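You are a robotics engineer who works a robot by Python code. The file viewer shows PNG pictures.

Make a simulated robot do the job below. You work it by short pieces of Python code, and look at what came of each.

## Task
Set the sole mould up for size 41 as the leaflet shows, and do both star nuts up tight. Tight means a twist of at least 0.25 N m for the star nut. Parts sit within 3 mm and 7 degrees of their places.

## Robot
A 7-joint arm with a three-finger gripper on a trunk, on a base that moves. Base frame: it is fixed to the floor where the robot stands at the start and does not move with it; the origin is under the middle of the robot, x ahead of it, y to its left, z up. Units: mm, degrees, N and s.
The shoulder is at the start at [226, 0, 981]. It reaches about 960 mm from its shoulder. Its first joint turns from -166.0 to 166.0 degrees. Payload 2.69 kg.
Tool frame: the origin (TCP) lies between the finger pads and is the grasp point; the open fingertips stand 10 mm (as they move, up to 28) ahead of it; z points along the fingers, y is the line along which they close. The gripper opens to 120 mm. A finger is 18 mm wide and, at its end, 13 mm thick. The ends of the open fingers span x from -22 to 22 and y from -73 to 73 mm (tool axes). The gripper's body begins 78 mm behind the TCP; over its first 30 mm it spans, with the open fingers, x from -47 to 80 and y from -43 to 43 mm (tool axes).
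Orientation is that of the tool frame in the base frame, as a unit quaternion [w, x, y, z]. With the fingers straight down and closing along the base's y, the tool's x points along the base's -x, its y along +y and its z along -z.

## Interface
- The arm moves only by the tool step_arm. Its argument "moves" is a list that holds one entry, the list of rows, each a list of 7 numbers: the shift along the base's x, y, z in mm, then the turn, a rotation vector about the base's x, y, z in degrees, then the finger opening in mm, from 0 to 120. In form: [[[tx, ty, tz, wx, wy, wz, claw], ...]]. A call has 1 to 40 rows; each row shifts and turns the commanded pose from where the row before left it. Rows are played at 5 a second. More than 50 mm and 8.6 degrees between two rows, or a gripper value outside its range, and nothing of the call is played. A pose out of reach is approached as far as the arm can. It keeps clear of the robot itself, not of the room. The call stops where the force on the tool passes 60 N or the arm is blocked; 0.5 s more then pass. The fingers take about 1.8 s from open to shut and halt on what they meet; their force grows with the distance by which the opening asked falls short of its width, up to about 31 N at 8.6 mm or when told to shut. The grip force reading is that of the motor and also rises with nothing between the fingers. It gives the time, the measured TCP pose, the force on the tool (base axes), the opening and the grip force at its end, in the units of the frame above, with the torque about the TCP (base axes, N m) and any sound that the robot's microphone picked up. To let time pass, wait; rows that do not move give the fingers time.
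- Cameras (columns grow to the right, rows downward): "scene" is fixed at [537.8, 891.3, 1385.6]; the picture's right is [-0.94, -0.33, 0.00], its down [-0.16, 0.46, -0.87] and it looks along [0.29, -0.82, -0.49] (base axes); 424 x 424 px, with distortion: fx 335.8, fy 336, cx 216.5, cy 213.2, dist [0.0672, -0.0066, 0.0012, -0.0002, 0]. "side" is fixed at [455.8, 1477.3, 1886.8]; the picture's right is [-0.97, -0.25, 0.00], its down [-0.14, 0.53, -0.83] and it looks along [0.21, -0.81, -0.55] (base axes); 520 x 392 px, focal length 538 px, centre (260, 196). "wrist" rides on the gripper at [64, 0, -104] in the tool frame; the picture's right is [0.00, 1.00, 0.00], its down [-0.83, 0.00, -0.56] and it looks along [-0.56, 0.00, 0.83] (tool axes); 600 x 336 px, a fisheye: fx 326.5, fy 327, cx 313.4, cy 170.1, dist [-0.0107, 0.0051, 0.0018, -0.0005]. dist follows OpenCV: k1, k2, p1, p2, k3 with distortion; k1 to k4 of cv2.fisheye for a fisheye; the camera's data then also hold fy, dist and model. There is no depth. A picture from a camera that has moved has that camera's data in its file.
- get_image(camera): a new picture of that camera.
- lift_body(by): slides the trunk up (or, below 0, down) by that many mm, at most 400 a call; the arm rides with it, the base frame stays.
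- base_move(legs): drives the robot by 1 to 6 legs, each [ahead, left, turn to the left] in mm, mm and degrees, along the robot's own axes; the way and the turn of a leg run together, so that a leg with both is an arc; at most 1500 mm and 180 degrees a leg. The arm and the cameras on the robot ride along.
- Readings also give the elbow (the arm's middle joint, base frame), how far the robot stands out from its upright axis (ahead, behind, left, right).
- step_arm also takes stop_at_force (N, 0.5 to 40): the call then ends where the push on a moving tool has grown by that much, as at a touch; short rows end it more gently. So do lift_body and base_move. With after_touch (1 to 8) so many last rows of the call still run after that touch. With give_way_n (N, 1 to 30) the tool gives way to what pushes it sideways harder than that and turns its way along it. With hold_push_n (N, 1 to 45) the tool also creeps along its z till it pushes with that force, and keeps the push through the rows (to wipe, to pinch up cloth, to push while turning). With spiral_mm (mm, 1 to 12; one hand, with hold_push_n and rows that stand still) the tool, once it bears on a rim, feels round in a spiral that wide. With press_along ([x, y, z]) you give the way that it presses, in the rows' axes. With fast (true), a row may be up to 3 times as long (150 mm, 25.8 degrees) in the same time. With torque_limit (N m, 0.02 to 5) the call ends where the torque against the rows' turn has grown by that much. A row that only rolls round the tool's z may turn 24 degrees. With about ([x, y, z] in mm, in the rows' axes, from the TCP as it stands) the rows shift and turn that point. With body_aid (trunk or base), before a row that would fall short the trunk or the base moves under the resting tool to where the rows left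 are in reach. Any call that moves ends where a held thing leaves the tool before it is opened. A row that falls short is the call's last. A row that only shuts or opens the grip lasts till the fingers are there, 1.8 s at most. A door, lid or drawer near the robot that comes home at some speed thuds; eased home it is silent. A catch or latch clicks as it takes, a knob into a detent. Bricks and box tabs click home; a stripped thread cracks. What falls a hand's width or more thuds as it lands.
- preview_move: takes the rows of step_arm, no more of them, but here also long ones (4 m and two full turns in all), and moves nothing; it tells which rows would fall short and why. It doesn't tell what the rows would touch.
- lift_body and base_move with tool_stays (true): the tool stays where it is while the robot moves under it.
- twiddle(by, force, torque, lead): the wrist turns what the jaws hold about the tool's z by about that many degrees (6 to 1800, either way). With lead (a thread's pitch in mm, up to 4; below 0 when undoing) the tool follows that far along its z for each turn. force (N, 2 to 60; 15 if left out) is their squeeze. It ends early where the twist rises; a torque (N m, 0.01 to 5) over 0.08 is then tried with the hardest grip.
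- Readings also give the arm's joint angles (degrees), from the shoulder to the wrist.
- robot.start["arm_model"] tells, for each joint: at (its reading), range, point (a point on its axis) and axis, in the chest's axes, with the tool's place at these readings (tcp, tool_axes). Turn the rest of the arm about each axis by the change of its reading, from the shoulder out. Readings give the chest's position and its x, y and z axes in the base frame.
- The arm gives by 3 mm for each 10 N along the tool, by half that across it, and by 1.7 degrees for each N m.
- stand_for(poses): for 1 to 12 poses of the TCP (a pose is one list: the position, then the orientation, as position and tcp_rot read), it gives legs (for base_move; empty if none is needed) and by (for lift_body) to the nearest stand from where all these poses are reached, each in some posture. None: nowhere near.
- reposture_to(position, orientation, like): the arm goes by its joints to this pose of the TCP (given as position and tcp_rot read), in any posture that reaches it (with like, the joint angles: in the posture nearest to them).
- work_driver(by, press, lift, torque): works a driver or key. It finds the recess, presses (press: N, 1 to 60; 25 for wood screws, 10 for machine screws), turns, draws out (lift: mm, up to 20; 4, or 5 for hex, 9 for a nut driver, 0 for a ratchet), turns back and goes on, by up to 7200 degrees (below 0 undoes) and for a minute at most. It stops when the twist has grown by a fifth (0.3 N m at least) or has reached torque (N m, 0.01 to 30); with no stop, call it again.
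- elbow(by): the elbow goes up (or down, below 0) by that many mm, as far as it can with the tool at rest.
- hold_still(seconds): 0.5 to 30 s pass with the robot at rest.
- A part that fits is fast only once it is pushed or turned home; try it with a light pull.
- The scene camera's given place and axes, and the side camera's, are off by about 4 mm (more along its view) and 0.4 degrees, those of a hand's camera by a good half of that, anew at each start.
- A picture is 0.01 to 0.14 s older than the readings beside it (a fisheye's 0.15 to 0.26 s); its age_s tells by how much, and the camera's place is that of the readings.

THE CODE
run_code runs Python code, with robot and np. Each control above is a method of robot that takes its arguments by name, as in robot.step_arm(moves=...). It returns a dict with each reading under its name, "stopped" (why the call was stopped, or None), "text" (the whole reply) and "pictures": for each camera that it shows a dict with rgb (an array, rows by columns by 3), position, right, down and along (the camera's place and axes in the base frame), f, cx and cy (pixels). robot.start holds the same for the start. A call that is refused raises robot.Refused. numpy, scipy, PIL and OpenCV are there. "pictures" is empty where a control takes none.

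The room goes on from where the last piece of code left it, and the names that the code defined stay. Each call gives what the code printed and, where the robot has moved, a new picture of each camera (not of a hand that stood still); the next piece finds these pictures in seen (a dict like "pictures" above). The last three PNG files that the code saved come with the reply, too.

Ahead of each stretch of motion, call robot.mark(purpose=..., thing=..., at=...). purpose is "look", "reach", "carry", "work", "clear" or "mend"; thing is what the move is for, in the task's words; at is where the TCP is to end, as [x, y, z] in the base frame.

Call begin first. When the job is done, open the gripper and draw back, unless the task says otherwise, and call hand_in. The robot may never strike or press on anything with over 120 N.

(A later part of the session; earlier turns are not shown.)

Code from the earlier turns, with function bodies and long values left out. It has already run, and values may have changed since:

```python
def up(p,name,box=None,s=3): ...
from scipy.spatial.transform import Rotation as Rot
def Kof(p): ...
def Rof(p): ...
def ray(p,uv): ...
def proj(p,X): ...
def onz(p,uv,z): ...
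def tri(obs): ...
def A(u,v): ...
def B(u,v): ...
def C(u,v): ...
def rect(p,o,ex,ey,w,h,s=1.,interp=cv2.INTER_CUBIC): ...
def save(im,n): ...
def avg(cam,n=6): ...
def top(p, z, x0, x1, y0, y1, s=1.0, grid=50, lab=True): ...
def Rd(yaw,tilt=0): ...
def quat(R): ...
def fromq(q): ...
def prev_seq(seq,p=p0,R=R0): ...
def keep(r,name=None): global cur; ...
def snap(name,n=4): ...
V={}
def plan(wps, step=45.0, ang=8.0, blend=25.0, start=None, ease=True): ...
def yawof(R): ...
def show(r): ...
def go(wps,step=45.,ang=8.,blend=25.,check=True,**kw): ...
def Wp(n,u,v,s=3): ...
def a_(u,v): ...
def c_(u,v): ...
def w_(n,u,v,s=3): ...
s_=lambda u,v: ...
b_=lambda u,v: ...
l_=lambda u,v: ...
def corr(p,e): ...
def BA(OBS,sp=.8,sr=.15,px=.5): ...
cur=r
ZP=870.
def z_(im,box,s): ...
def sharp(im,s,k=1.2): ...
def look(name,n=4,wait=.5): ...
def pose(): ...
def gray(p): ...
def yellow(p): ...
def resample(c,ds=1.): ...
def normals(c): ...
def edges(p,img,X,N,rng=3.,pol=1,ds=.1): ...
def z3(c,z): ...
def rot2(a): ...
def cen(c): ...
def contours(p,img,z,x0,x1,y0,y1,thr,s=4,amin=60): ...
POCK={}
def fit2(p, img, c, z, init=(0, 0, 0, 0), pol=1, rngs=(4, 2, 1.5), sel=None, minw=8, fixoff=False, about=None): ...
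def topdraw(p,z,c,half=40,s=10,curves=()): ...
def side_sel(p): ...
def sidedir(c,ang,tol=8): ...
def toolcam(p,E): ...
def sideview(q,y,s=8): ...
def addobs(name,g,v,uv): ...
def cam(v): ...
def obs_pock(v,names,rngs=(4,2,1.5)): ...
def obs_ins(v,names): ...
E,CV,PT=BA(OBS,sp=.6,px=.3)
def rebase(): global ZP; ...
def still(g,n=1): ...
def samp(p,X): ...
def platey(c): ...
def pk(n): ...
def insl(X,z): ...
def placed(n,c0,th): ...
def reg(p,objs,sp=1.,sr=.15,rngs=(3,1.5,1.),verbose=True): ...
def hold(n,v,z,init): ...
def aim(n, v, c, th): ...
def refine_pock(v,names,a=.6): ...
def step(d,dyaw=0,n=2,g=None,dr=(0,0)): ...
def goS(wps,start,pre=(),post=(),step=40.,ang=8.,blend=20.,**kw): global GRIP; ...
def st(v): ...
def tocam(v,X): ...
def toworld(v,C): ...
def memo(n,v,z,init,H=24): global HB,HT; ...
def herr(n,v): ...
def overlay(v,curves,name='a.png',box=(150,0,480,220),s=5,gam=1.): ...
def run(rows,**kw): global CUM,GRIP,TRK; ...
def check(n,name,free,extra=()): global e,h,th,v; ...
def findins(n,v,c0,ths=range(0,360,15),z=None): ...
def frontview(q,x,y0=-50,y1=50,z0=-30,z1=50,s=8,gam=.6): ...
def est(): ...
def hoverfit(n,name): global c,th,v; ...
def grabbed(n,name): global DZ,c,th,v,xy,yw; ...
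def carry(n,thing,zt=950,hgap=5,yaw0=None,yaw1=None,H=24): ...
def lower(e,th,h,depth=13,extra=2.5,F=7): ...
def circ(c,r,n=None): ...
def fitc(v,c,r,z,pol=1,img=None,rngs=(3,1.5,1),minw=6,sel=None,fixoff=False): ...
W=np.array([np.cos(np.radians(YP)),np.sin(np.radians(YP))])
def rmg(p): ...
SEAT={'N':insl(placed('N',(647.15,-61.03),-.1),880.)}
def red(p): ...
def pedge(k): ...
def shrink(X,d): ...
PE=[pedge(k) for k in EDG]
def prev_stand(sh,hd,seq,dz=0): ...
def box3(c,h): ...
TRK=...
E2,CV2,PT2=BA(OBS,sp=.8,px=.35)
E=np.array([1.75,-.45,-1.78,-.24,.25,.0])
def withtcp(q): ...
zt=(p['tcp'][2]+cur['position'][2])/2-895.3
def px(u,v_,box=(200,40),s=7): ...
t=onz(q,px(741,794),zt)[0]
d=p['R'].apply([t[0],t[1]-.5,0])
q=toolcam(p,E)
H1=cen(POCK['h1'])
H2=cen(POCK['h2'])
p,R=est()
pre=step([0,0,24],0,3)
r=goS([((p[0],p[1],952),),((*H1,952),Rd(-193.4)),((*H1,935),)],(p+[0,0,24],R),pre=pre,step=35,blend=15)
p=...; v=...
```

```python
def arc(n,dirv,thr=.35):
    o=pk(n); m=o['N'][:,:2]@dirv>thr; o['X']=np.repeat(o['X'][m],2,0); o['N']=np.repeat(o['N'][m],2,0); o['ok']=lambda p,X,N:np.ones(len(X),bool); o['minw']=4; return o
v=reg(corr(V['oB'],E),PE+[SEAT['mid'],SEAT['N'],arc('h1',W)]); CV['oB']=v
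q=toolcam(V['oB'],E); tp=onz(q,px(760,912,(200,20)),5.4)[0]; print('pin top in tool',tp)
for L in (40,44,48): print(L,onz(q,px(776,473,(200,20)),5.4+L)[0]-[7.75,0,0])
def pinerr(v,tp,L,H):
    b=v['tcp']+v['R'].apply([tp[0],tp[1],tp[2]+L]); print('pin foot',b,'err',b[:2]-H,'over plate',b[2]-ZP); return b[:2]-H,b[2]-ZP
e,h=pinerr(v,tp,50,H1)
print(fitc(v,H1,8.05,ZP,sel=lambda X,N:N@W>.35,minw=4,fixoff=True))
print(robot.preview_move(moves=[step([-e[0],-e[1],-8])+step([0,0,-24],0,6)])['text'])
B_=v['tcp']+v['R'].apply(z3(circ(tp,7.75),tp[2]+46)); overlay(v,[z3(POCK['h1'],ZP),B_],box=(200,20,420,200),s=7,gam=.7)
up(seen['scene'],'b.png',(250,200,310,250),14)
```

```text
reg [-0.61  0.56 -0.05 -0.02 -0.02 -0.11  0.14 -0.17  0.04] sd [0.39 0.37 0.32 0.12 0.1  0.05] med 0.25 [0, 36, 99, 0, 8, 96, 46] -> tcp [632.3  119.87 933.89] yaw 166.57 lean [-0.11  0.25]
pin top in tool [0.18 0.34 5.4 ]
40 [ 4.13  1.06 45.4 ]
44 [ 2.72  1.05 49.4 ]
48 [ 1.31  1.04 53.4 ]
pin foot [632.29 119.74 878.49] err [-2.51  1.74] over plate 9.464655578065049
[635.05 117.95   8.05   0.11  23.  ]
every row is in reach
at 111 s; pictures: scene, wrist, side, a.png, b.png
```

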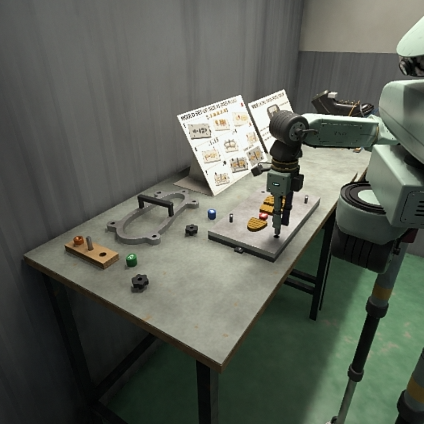

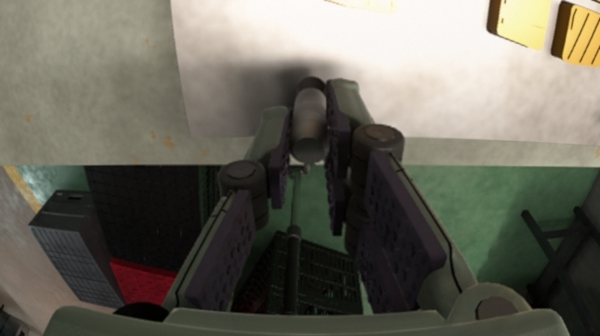

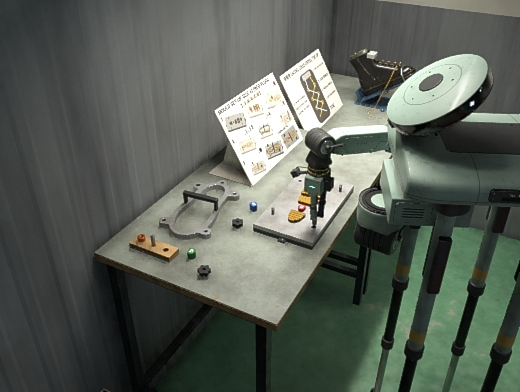

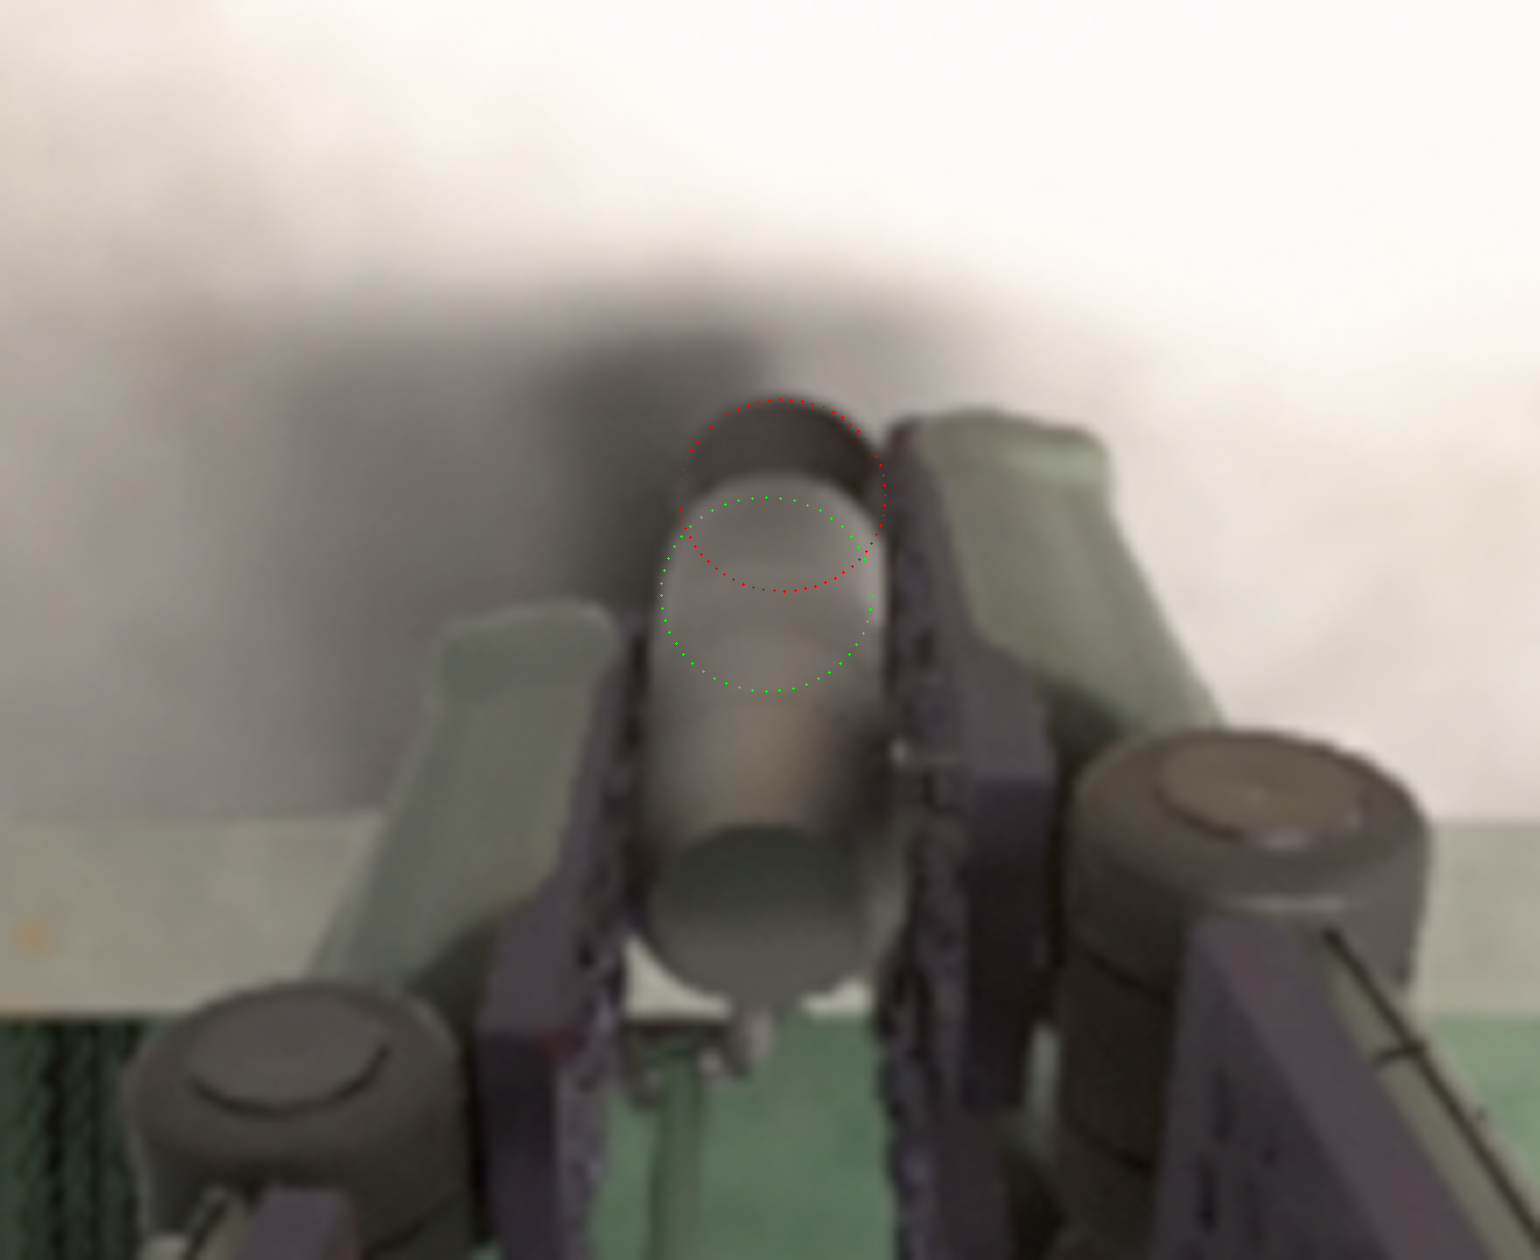

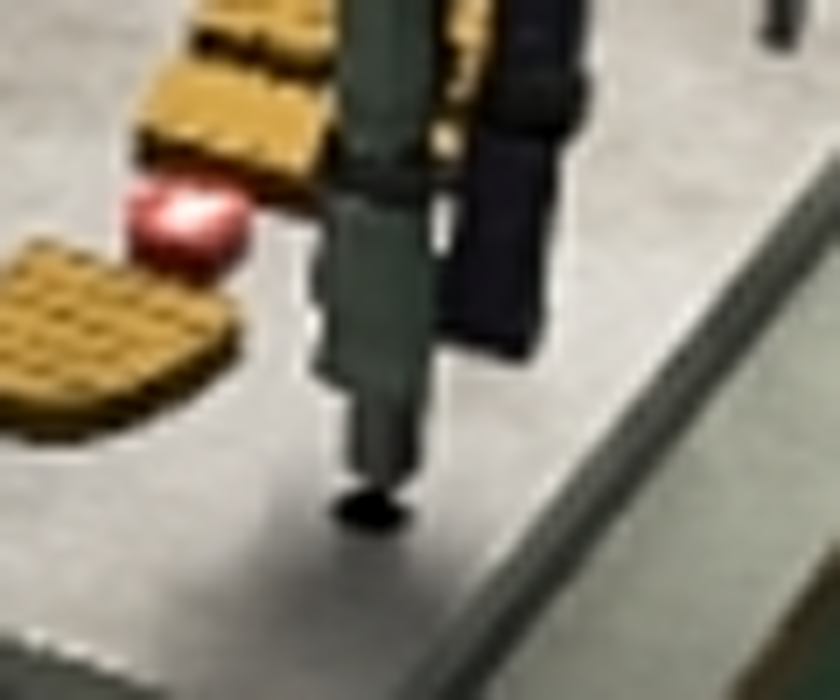

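```python
r=run(step([2.0,-1.0,-3],0,1)+step([0,0,-12],0,4)+step([0,0,-12],0,4),stop_at_force=8)
p=look('iB'); v=reg(corr(p,E),PE+[SEAT['mid'],SEAT['N']]); CV['iB']=v; pinerr(v,tp,50,H1); overlay(v,[z3(POCK['h1'],ZP)],box=(200,20,420,200),s=7,gam=.7);
```

```text
t 112.9 pos [634.2, 119.3, 910.3] yaw 166.45 lean [-0.34  0.04] F [-3.5, -0.5, 5.7] M [0.01, 0.11, 0.0] gap 14.8 30.2 | q [118.3, 102.5, -56.9, 144.5, -55.4, 97.9, 56.0] | stop: None
   >> joints allow a turn about the tool's z of: [0.0, -240.0]
   trk [-1.28  1.31  1.98] 4
iB tcp [635.45 118.72 910.6 ] read [634.2, 119.3, 910.3] yaw 166.46 lean [-0.29  0.14] off [  63.42   -0.3  -103.35] F [-3.61, -0.52, 5.01] M [0.02, 0.09, 0.0] gap 14.8
reg [-0.18 -0.89  0.3  -0.   -0.01  0.04  0.    0.07 -0.12] sd [0.42 0.33 0.27 0.12 0.11 0.06] med 0.23 [0, 37, 87, 0, 80, 46] -> tcp [636.04 118.78 909.85] yaw 166.42 lean [-0.3   0.13]
pin foot [635.85 118.53 854.45] err [1.05 0.53] over plate -14.578007223268742
at 113 s; pictures: scene, wrist, side, a.png
```

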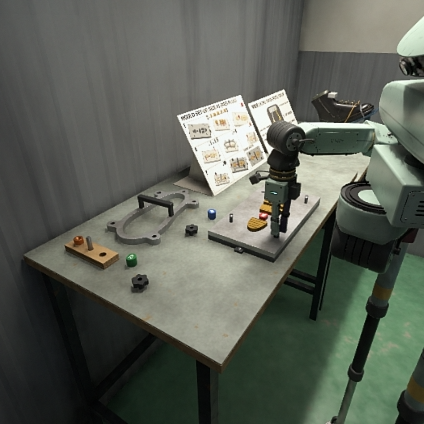

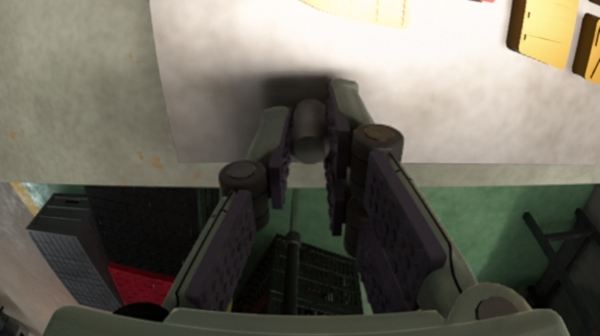

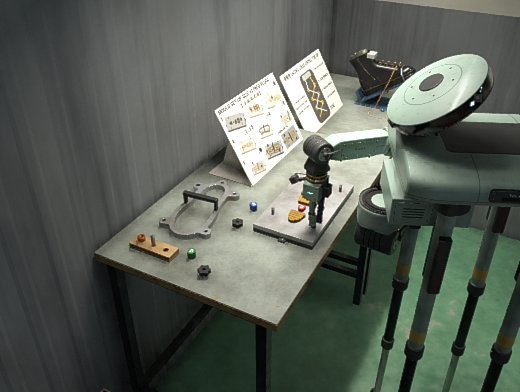

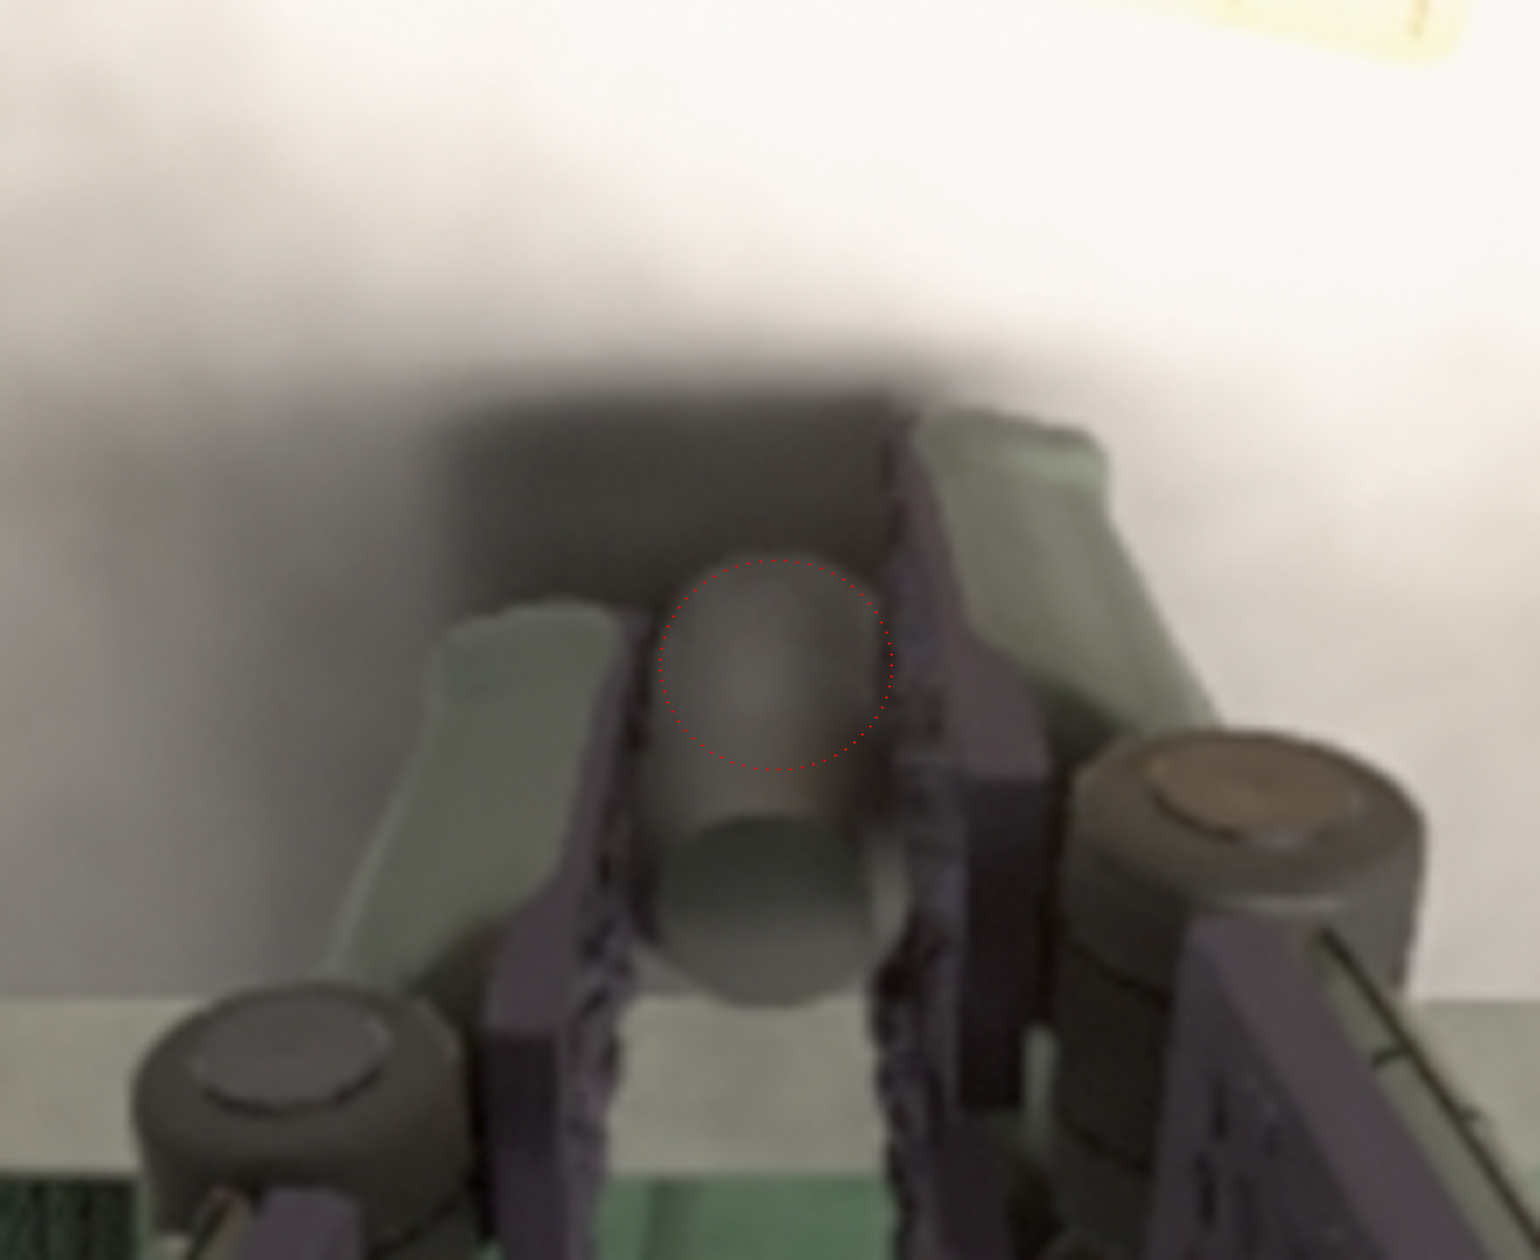

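```python
robot.mark(purpose='work',thing='press the thick guide pin home',at=[635,118,909])
r=run(step([-.5,0,-2.2],0,2),stop_at_force=10)
p=look('iB2'); v=reg(corr(p,E),PE+[SEAT['mid'],SEAT['N']]); CV['iB2']=v; pinerr(v,tp,50,H1)
```

```text
t 114.1 pos [634.0, 119.1, 910.2] yaw 166.45 lean [0.03 0.23] F [-2.0, 0.8, 14.9] M [0.02, -0.01, -0.04] gap 14.8 29.9 | q [118.6, 102.2, -56.8, 144.7, -55.5, 97.8, 56.0] | stop: None
   >> joints allow a turn about the tool's z of: [0.0, -240.0]
   trk [-0.79  0.89  3.26] 5
iB2 tcp [635.06 117.09 910.25] read [634.0, 119.1, 910.2] yaw 166.48 lean [0.13 0.17] off [  63.47   -0.25 -103.35] F [-1.55, 0.9, 14.89] M [0.02, 0.0, 0.01] gap 14.8
reg [-1.34 -0.4   0.27  0.01 -0.11 -0.03  0.    0.06 -0.13] sd [0.45 0.32 0.27 0.12 0.12 0.06] med 0.22 [0, 39, 86, 0, 74, 46] -> tcp [635.61 118.58 909.8 ] yaw 166.44 lean [0.16 0.27]
pin foot [635.85 118.46 854.4 ] err [1.05 0.46] over plate -14.622777640471327
at 115 s; pictures: scene, wrist, side
```

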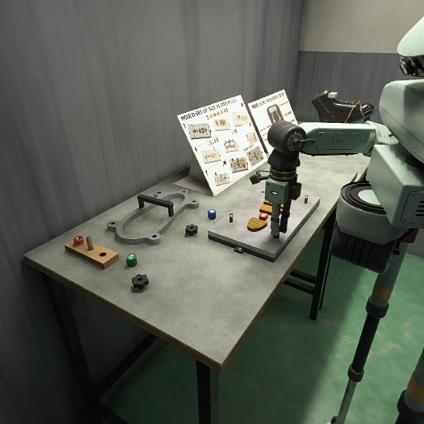

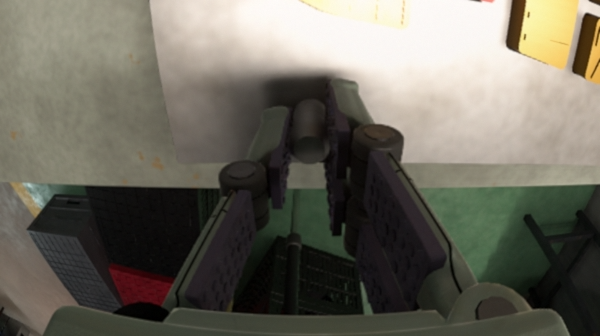

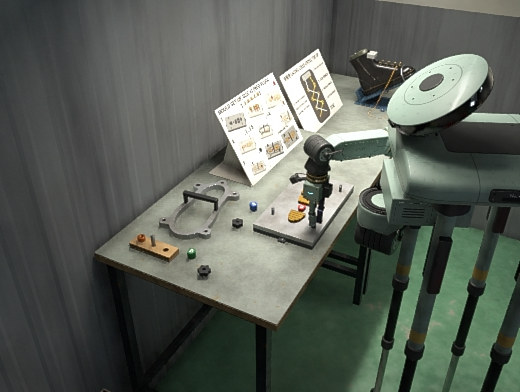

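```python
TRK=TRK[:3]
robot.mark(purpose='clear',thing='thick guide pin',at=[635,118,910])
run(step([0,0,3],0,1)+still(27)); TRK=TRK[:3]+TRK[-1:]
robot.mark(purpose='reach',thing='thin guide pin',at=[1089,319,901])
p,R=est(); print(p)
r=goS([((p[0],p[1],936),),((p[0],p[1],950),),((1088.8,319.5,945),Rd(-194)),((1088.8,319.5,925),),((1088.8,319.5,901),)],(p,R),step=38,blend=15)
if r:
    p=look('hS'); q=toolcam(p,E); zt=(p['tcp'][2]+cur['position'][2])/2-895.3; print(zt); overlay(q,[z3(circ((0,0),4),zt)],box=(200,40,420,220),s=7,gam=.6)
```

```text
t 115.3 pos [635.1, 118.9, 908.0] yaw 166.45 lean [0.03 0.23] F [-0.8, 0.0, -0.1] M [0.04, -0.03, 0.0] gap 26.9 0.0 | q [118.7, 102.1, -56.9, 144.9, -55.7, 97.6, 56.0] | stop: None
   >> joints allow a turn about the tool's z of: [0.0, -240.0]
   trk [-0.23  1.01 -0.35] 4
[635.33 117.89 908.35]
t 119.1 pos [1086.6, 322.1, 901.3] yaw 166.11 lean [ 0.21 -0.14] F [-0.6, 0.0, 0.3] M [-0.01, 0.0, -0.03] gap 26.9 0.1 | q [30.8, 106.5, -93.0, 54.0, -75.0, 97.3, 48.0] | stop: None
   >> joints allow a turn about the tool's z of: [130.0, -220.0]
   trk [-1.76  2.08  0.24] 5
hS tcp [1087.4   322.85  901.03] read [1086.5, 322.0, 901.7] yaw 166.08 lean [ 0.1  -0.08] off [  63.48   -0.28 -103.34] F [-0.25, 0.35, 0.19] M [-0.01, 0.03, -0.02] gap 26.9
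6.066214487743082
at 120 s; pictures: scene, wrist, side, a.png
```

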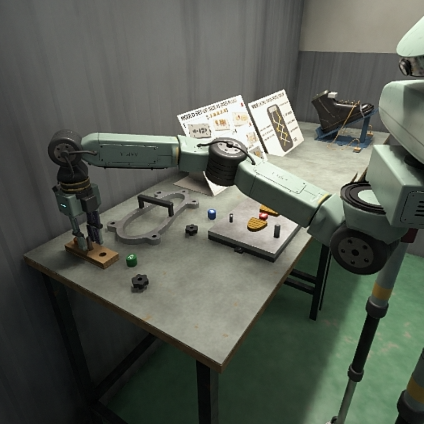

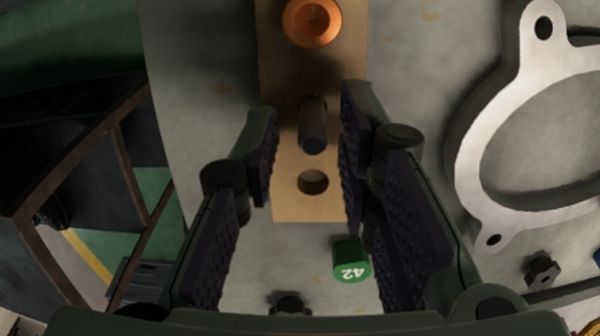

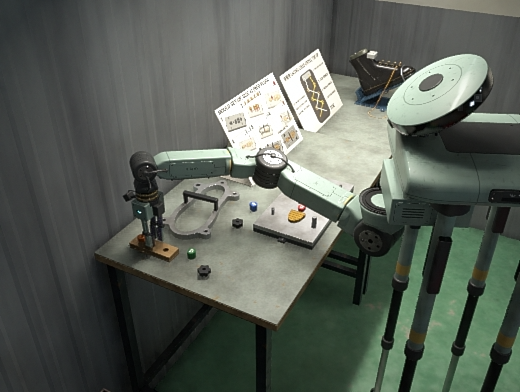

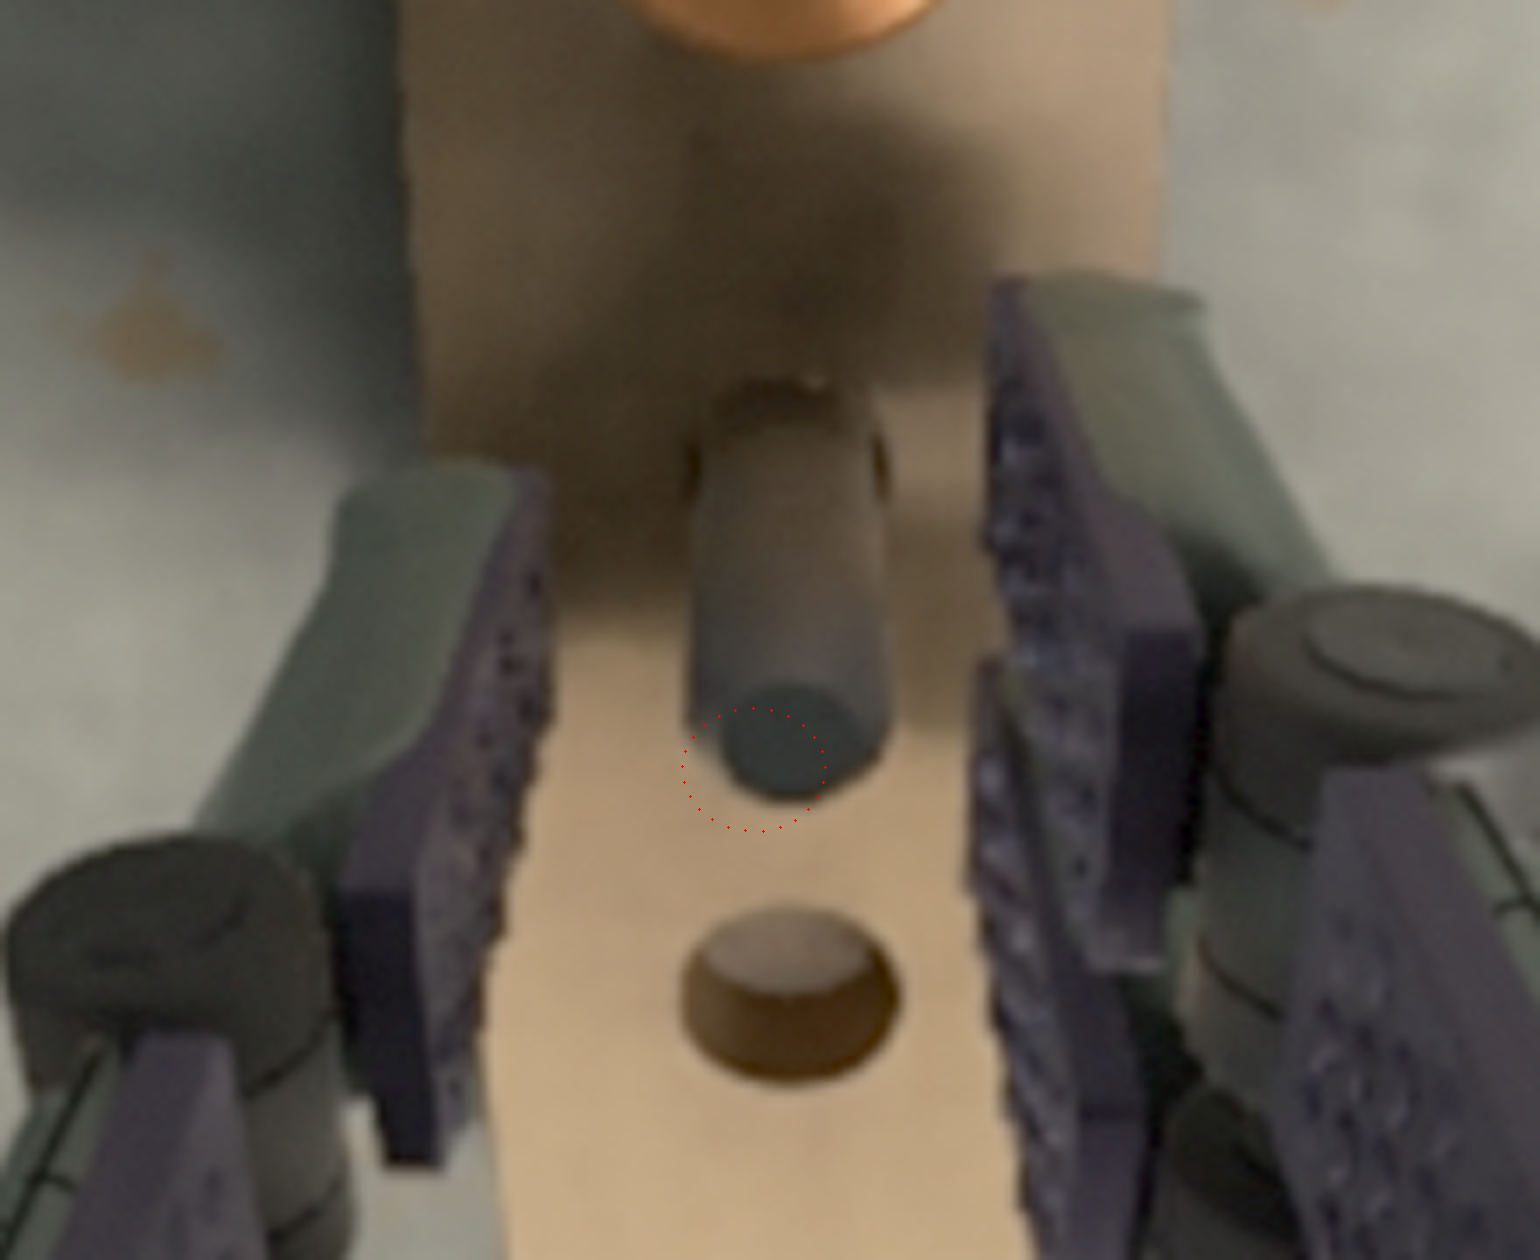

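```python
t=onz(q,px(788,742),zt)[0]; d=p['R'].apply([t[0],t[1]-.8,0]); print(t,d)
r=run(step([d[0]*.9,d[1]*.9,0],0,1,g=20)+still(20)+still(0))
p=look('gS'); q=toolcam(p,E); overlay(q,[z3(circ((0,0),4),zt)],box=(200,40,420,220),s=7,gam=.55);
```

```text
[1.84 1.92 6.07] [ 1.51 -1.53  0.  ]
t 120.9 pos [1088.3, 318.9, 900.7] yaw 166.11 lean [ 0.21 -0.14] F [-0.6, 0.5, -0.1] M [0.0, -0.02, -0.02] gap 10.5 31.2 | q [30.7, 106.5, -93.0, 53.4, -75.1, 97.4, 47.5] | stop: None
   >> mean force: [-0.18, 0.05, -0.07]
   >> joints allow a turn about the tool's z of: [130.0, -220.0]
   trk [-1.18  0.22 -0.3 ] 6
gS tcp [1088.07  319.66  902.44] read [1088.3, 318.9, 900.7] yaw 165.98 lean [ 0.07 -0.02] off [  63.47   -0.3  -103.38] F [-0.31, 0.21, 0.38] M [-0.02, -0.01, 0.02] gap 9.9
at 121 s; pictures: scene, wrist, side, a.png
```

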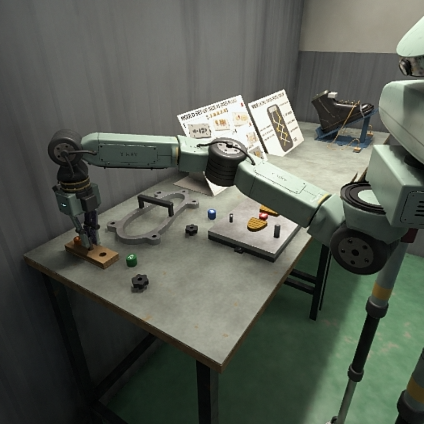

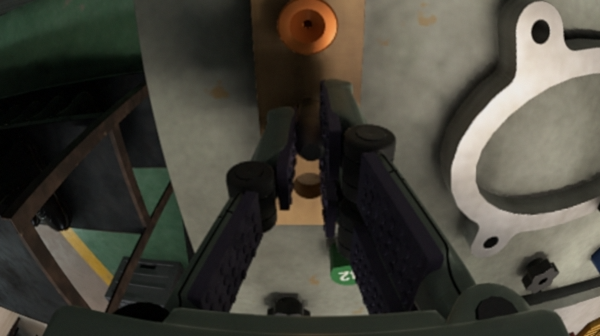

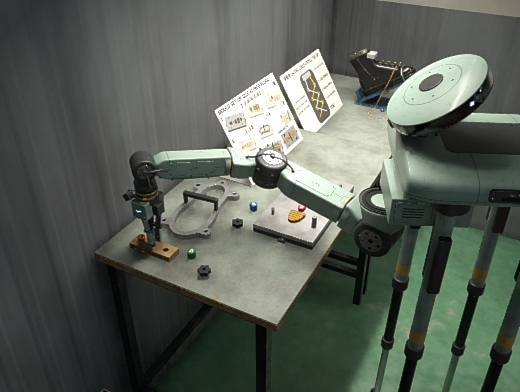

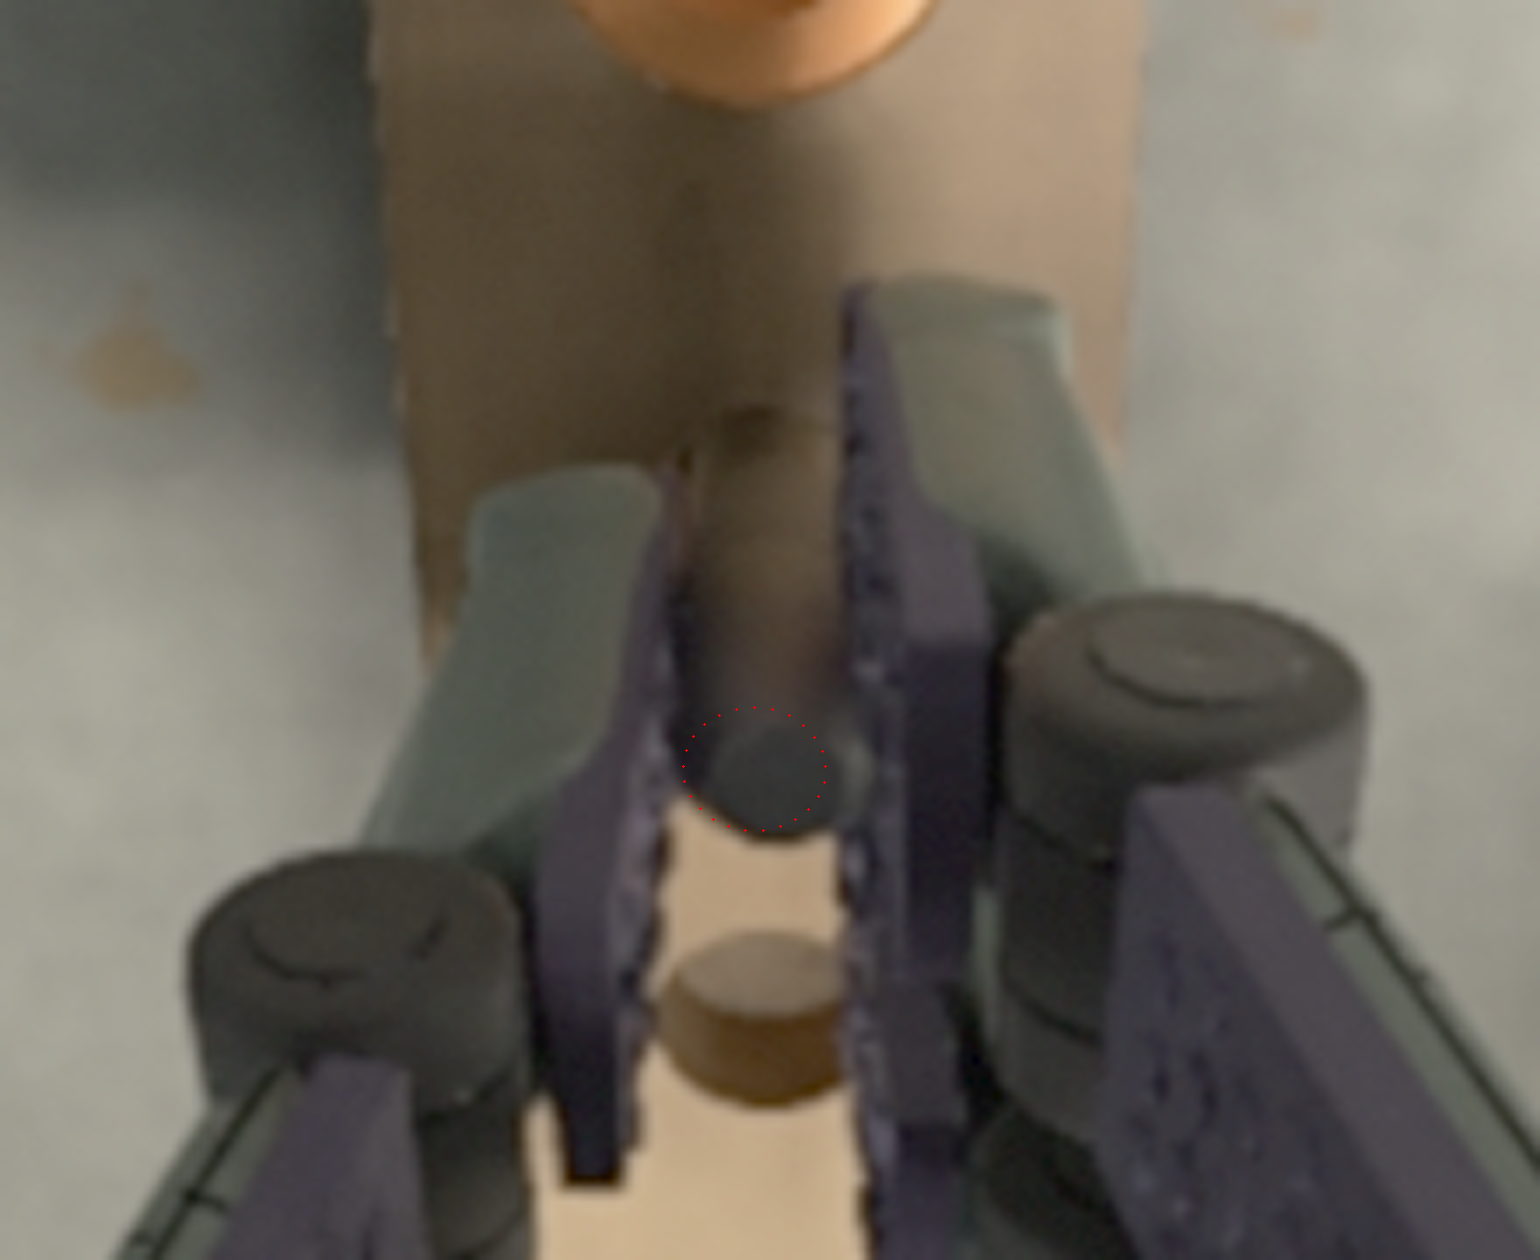

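```python
tp=onz(q,px(777,783),5.8)[0]; print(tp)
robot.mark(purpose='carry',thing='thin guide pin to the small hole',at=[730,-140,910])
p,R=est(); g=H2-Rd(-193.4).apply([0,1.4,0])[:2]
r=goS([((p[0],p[1],952),),((*g,952),Rd(-193.4)),((*g,931),)],(p+[0,0,24],R),pre=step([0,0,24],0,3),step=35,blend=15)
if r:
    p=look('oS'); up(p,'b.png'); v=reg(corr(p,E),PE+[SEAT['mid'],SEAT['N'],SEAT['heel']]); CV['oS']=v; overlay(v,[z3(POCK['h2'],ZP),v['tcp']+v['R'].apply(z3(circ(tp,5.8),tp[2]+46))],box=(200,20,420,200),s=7,gam=.7)
    e,h=pinerr(v,tp,49,H2)
```

```text
[-0.7  1.3  5.8]
t 126.4 pos [732.2, -140.0, 933.1] yaw 166.56 lean [-0.15 -0.33] F [-0.3, -0.1, 0.5] M [0.0, -0.02, 0.04] gap 9.9 31.3 | q [114.9, 104.6, -74.2, 100.4, -72.8, 102.3, 13.2] | stop: None
   >> joints allow a turn about the tool's z of: [60.0, -180.0]
   trk [ 1.95 -0.61  1.8 ] 7
oS tcp [ 729.92 -140.24  934.52] read [732.1, -139.9, 933.4] yaw 166.53 lean [ 0.09 -0.3 ] off [  63.42   -0.27 -103.41] F [0.05, -0.05, -1.05] M [0.0, -0.01, 0.03] gap 9.9
reg [-1.   -1.37  0.38  0.07 -0.06 -0.01 -0.   -0.01 -0.15] sd [0.25 0.35 0.35 0.09 0.06 0.03] med 0.2 [36, 16, 21, 91, 194, 56, 141] -> tcp [ 731.21 -139.39  933.35] yaw 166.50 lean [ 0.17 -0.27]
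pin foot [ 730.4  -140.75  878.55] err [ 0.8 -0.1] over plate 9.526645107407944
at 127 s; pictures: scene, wrist, side, b.png, a.png
```

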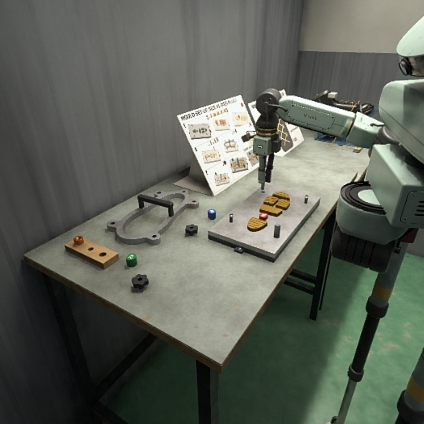

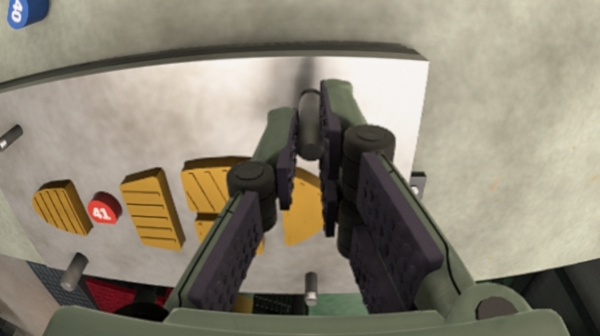

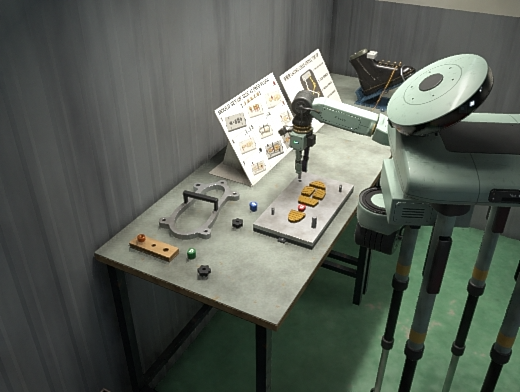

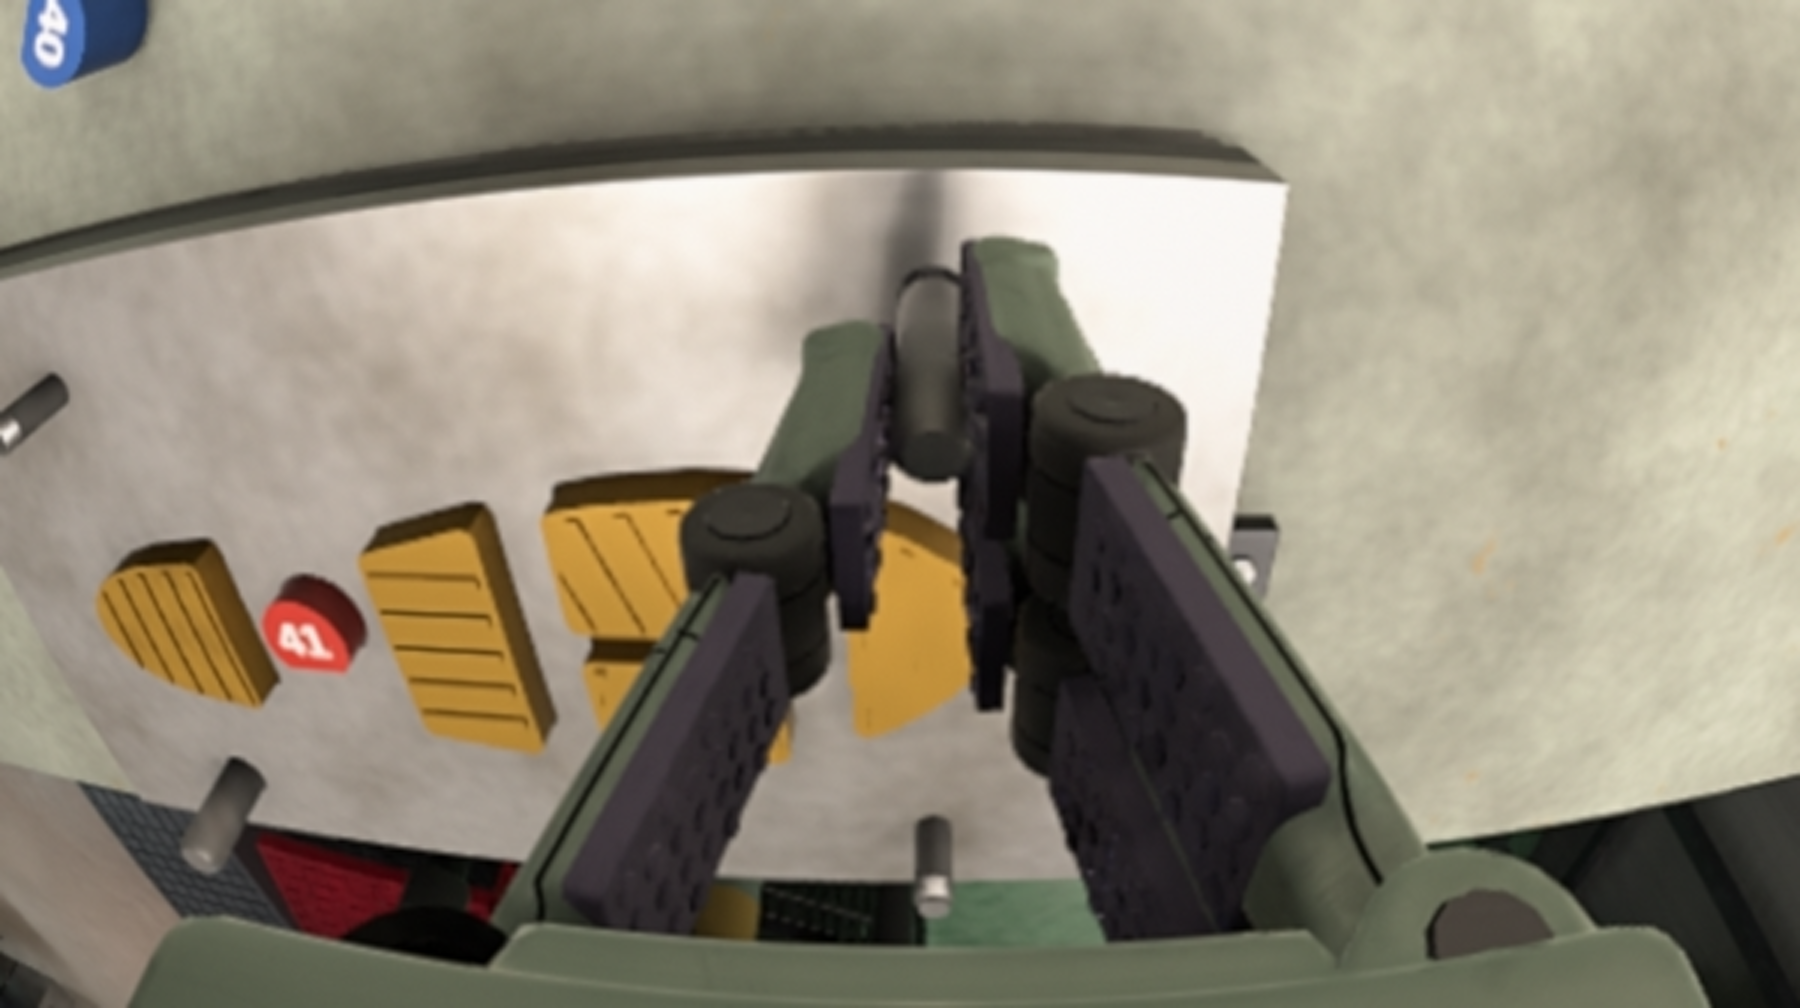

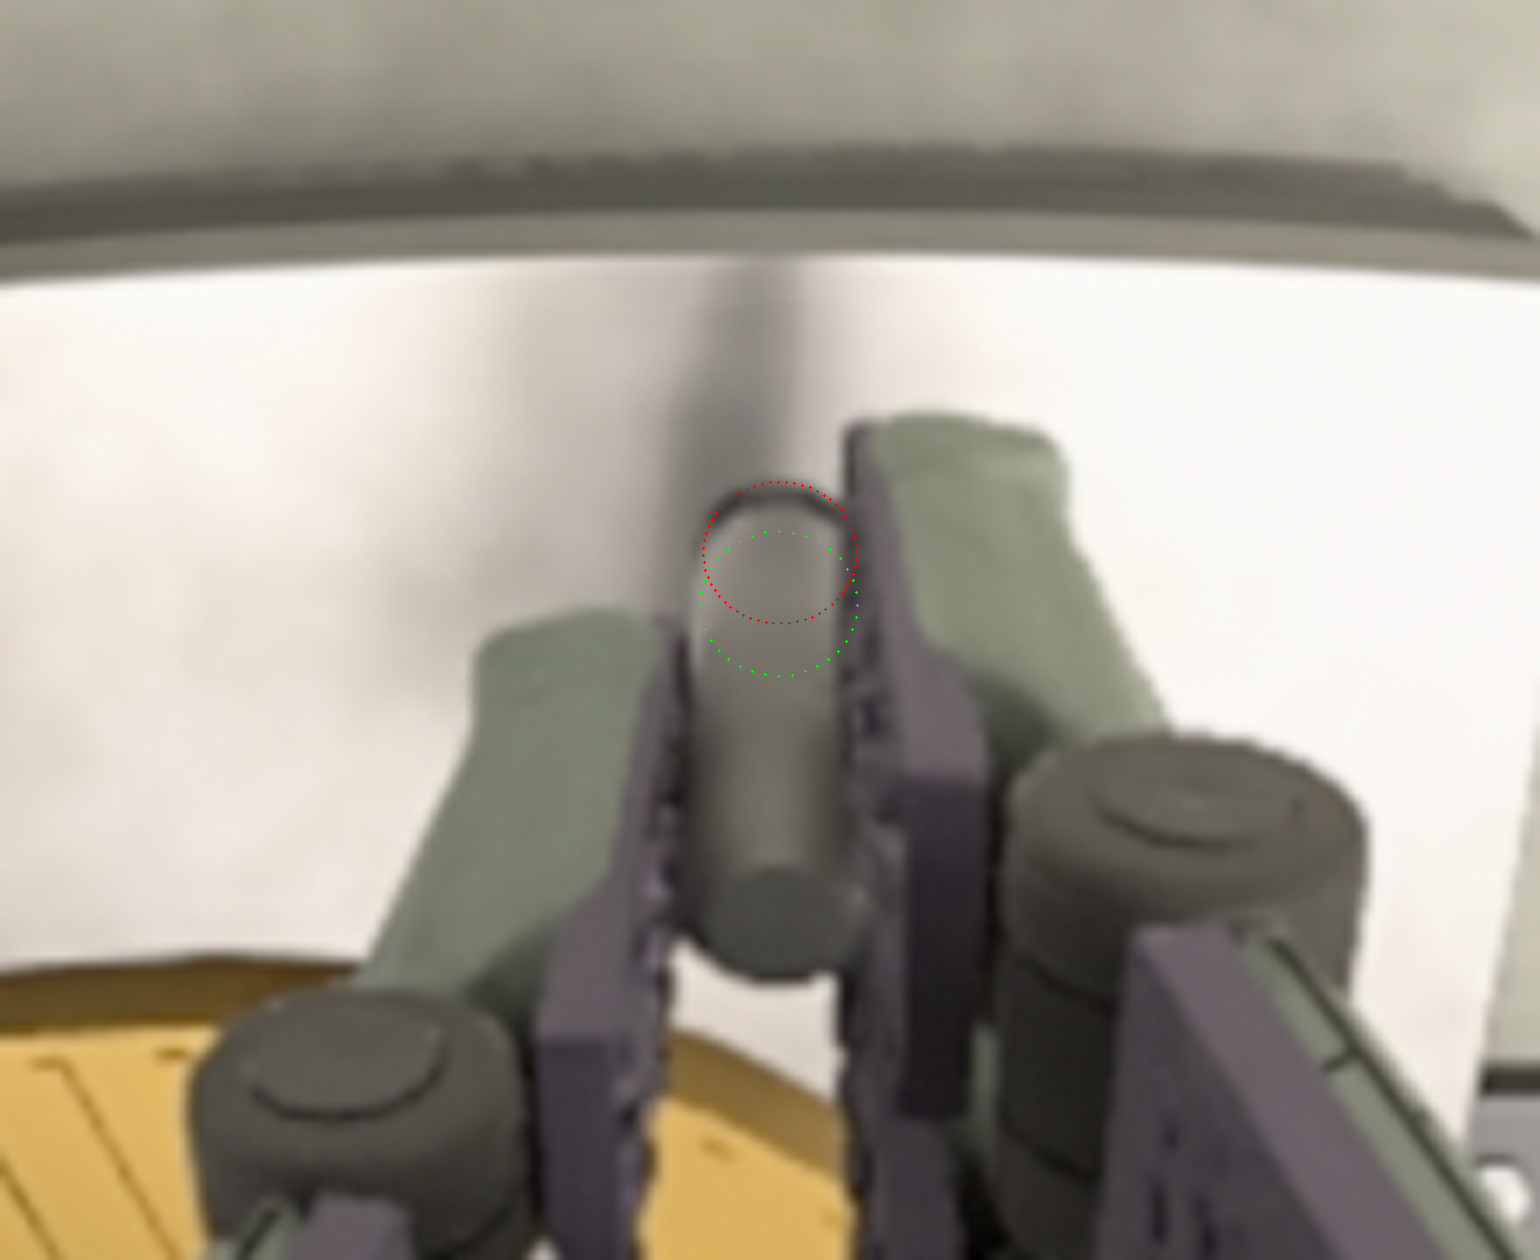

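```python
r=run(step([-1.1,.2,-3],0,1)+step([0,0,-9],0,3)+step([0,0,-14],0,4),stop_at_force=9)
p=look('iS'); v=reg(corr(p,E),PE+[SEAT['mid'],SEAT['N'],SEAT['heel']]); CV['iS']=v; pinerr(v,tp,50,H2); overlay(v,[z3(POCK['h2'],ZP)],box=(200,20,420,200),s=7,gam=.7);
```

```text
t 129.2 pos [729.9, -139.0, 911.8] yaw 166.56 lean [-0.04 -0.34] F [-0.4, -0.8, 0.9] M [-0.02, 0.0, 0.02] gap 9.9 30.9 | q [116.4, 105.8, -77.9, 102.6, -72.1, 97.8, 12.8] | stop: stopped in row 8: the force on the tool changed by as much as was asked; the commanded pose now lies on the row's line, as far along as the tool got
   >> joints allow a turn about the tool's z of: [40.0, -180.0]
   >> stopped in row 8: the force on the tool changed by as much as was asked; the commanded pose now lies on the row's line, as far along as the tool got
   trk [0. 0. 0.] 1
iS tcp [ 728.35 -139.93  912.34] read [729.7, -139.2, 911.8] yaw 166.52 lean [ 0.25 -0.26] off [  63.39   -0.25 -103.43] F [1.91, -0.2, 0.73] M [0.02, -0.1, -0.02] gap 9.9
reg [-1.04 -0.68  0.7   0.07 -0.01  0.01 -0.    0.01 -0.12] sd [0.25 0.3  0.33 0.08 0.07 0.03] med 0.21 [33, 5, 42, 72, 194, 59, 140] -> tcp [ 728.88 -138.97  911.3 ] yaw 166.50 lean [ 0.31 -0.27]
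pin foot [ 728.2  -140.34  855.5 ] err [-1.4   0.31] over plate -13.521313398376606
at 130 s; pictures: scene, wrist, side, a.png
```

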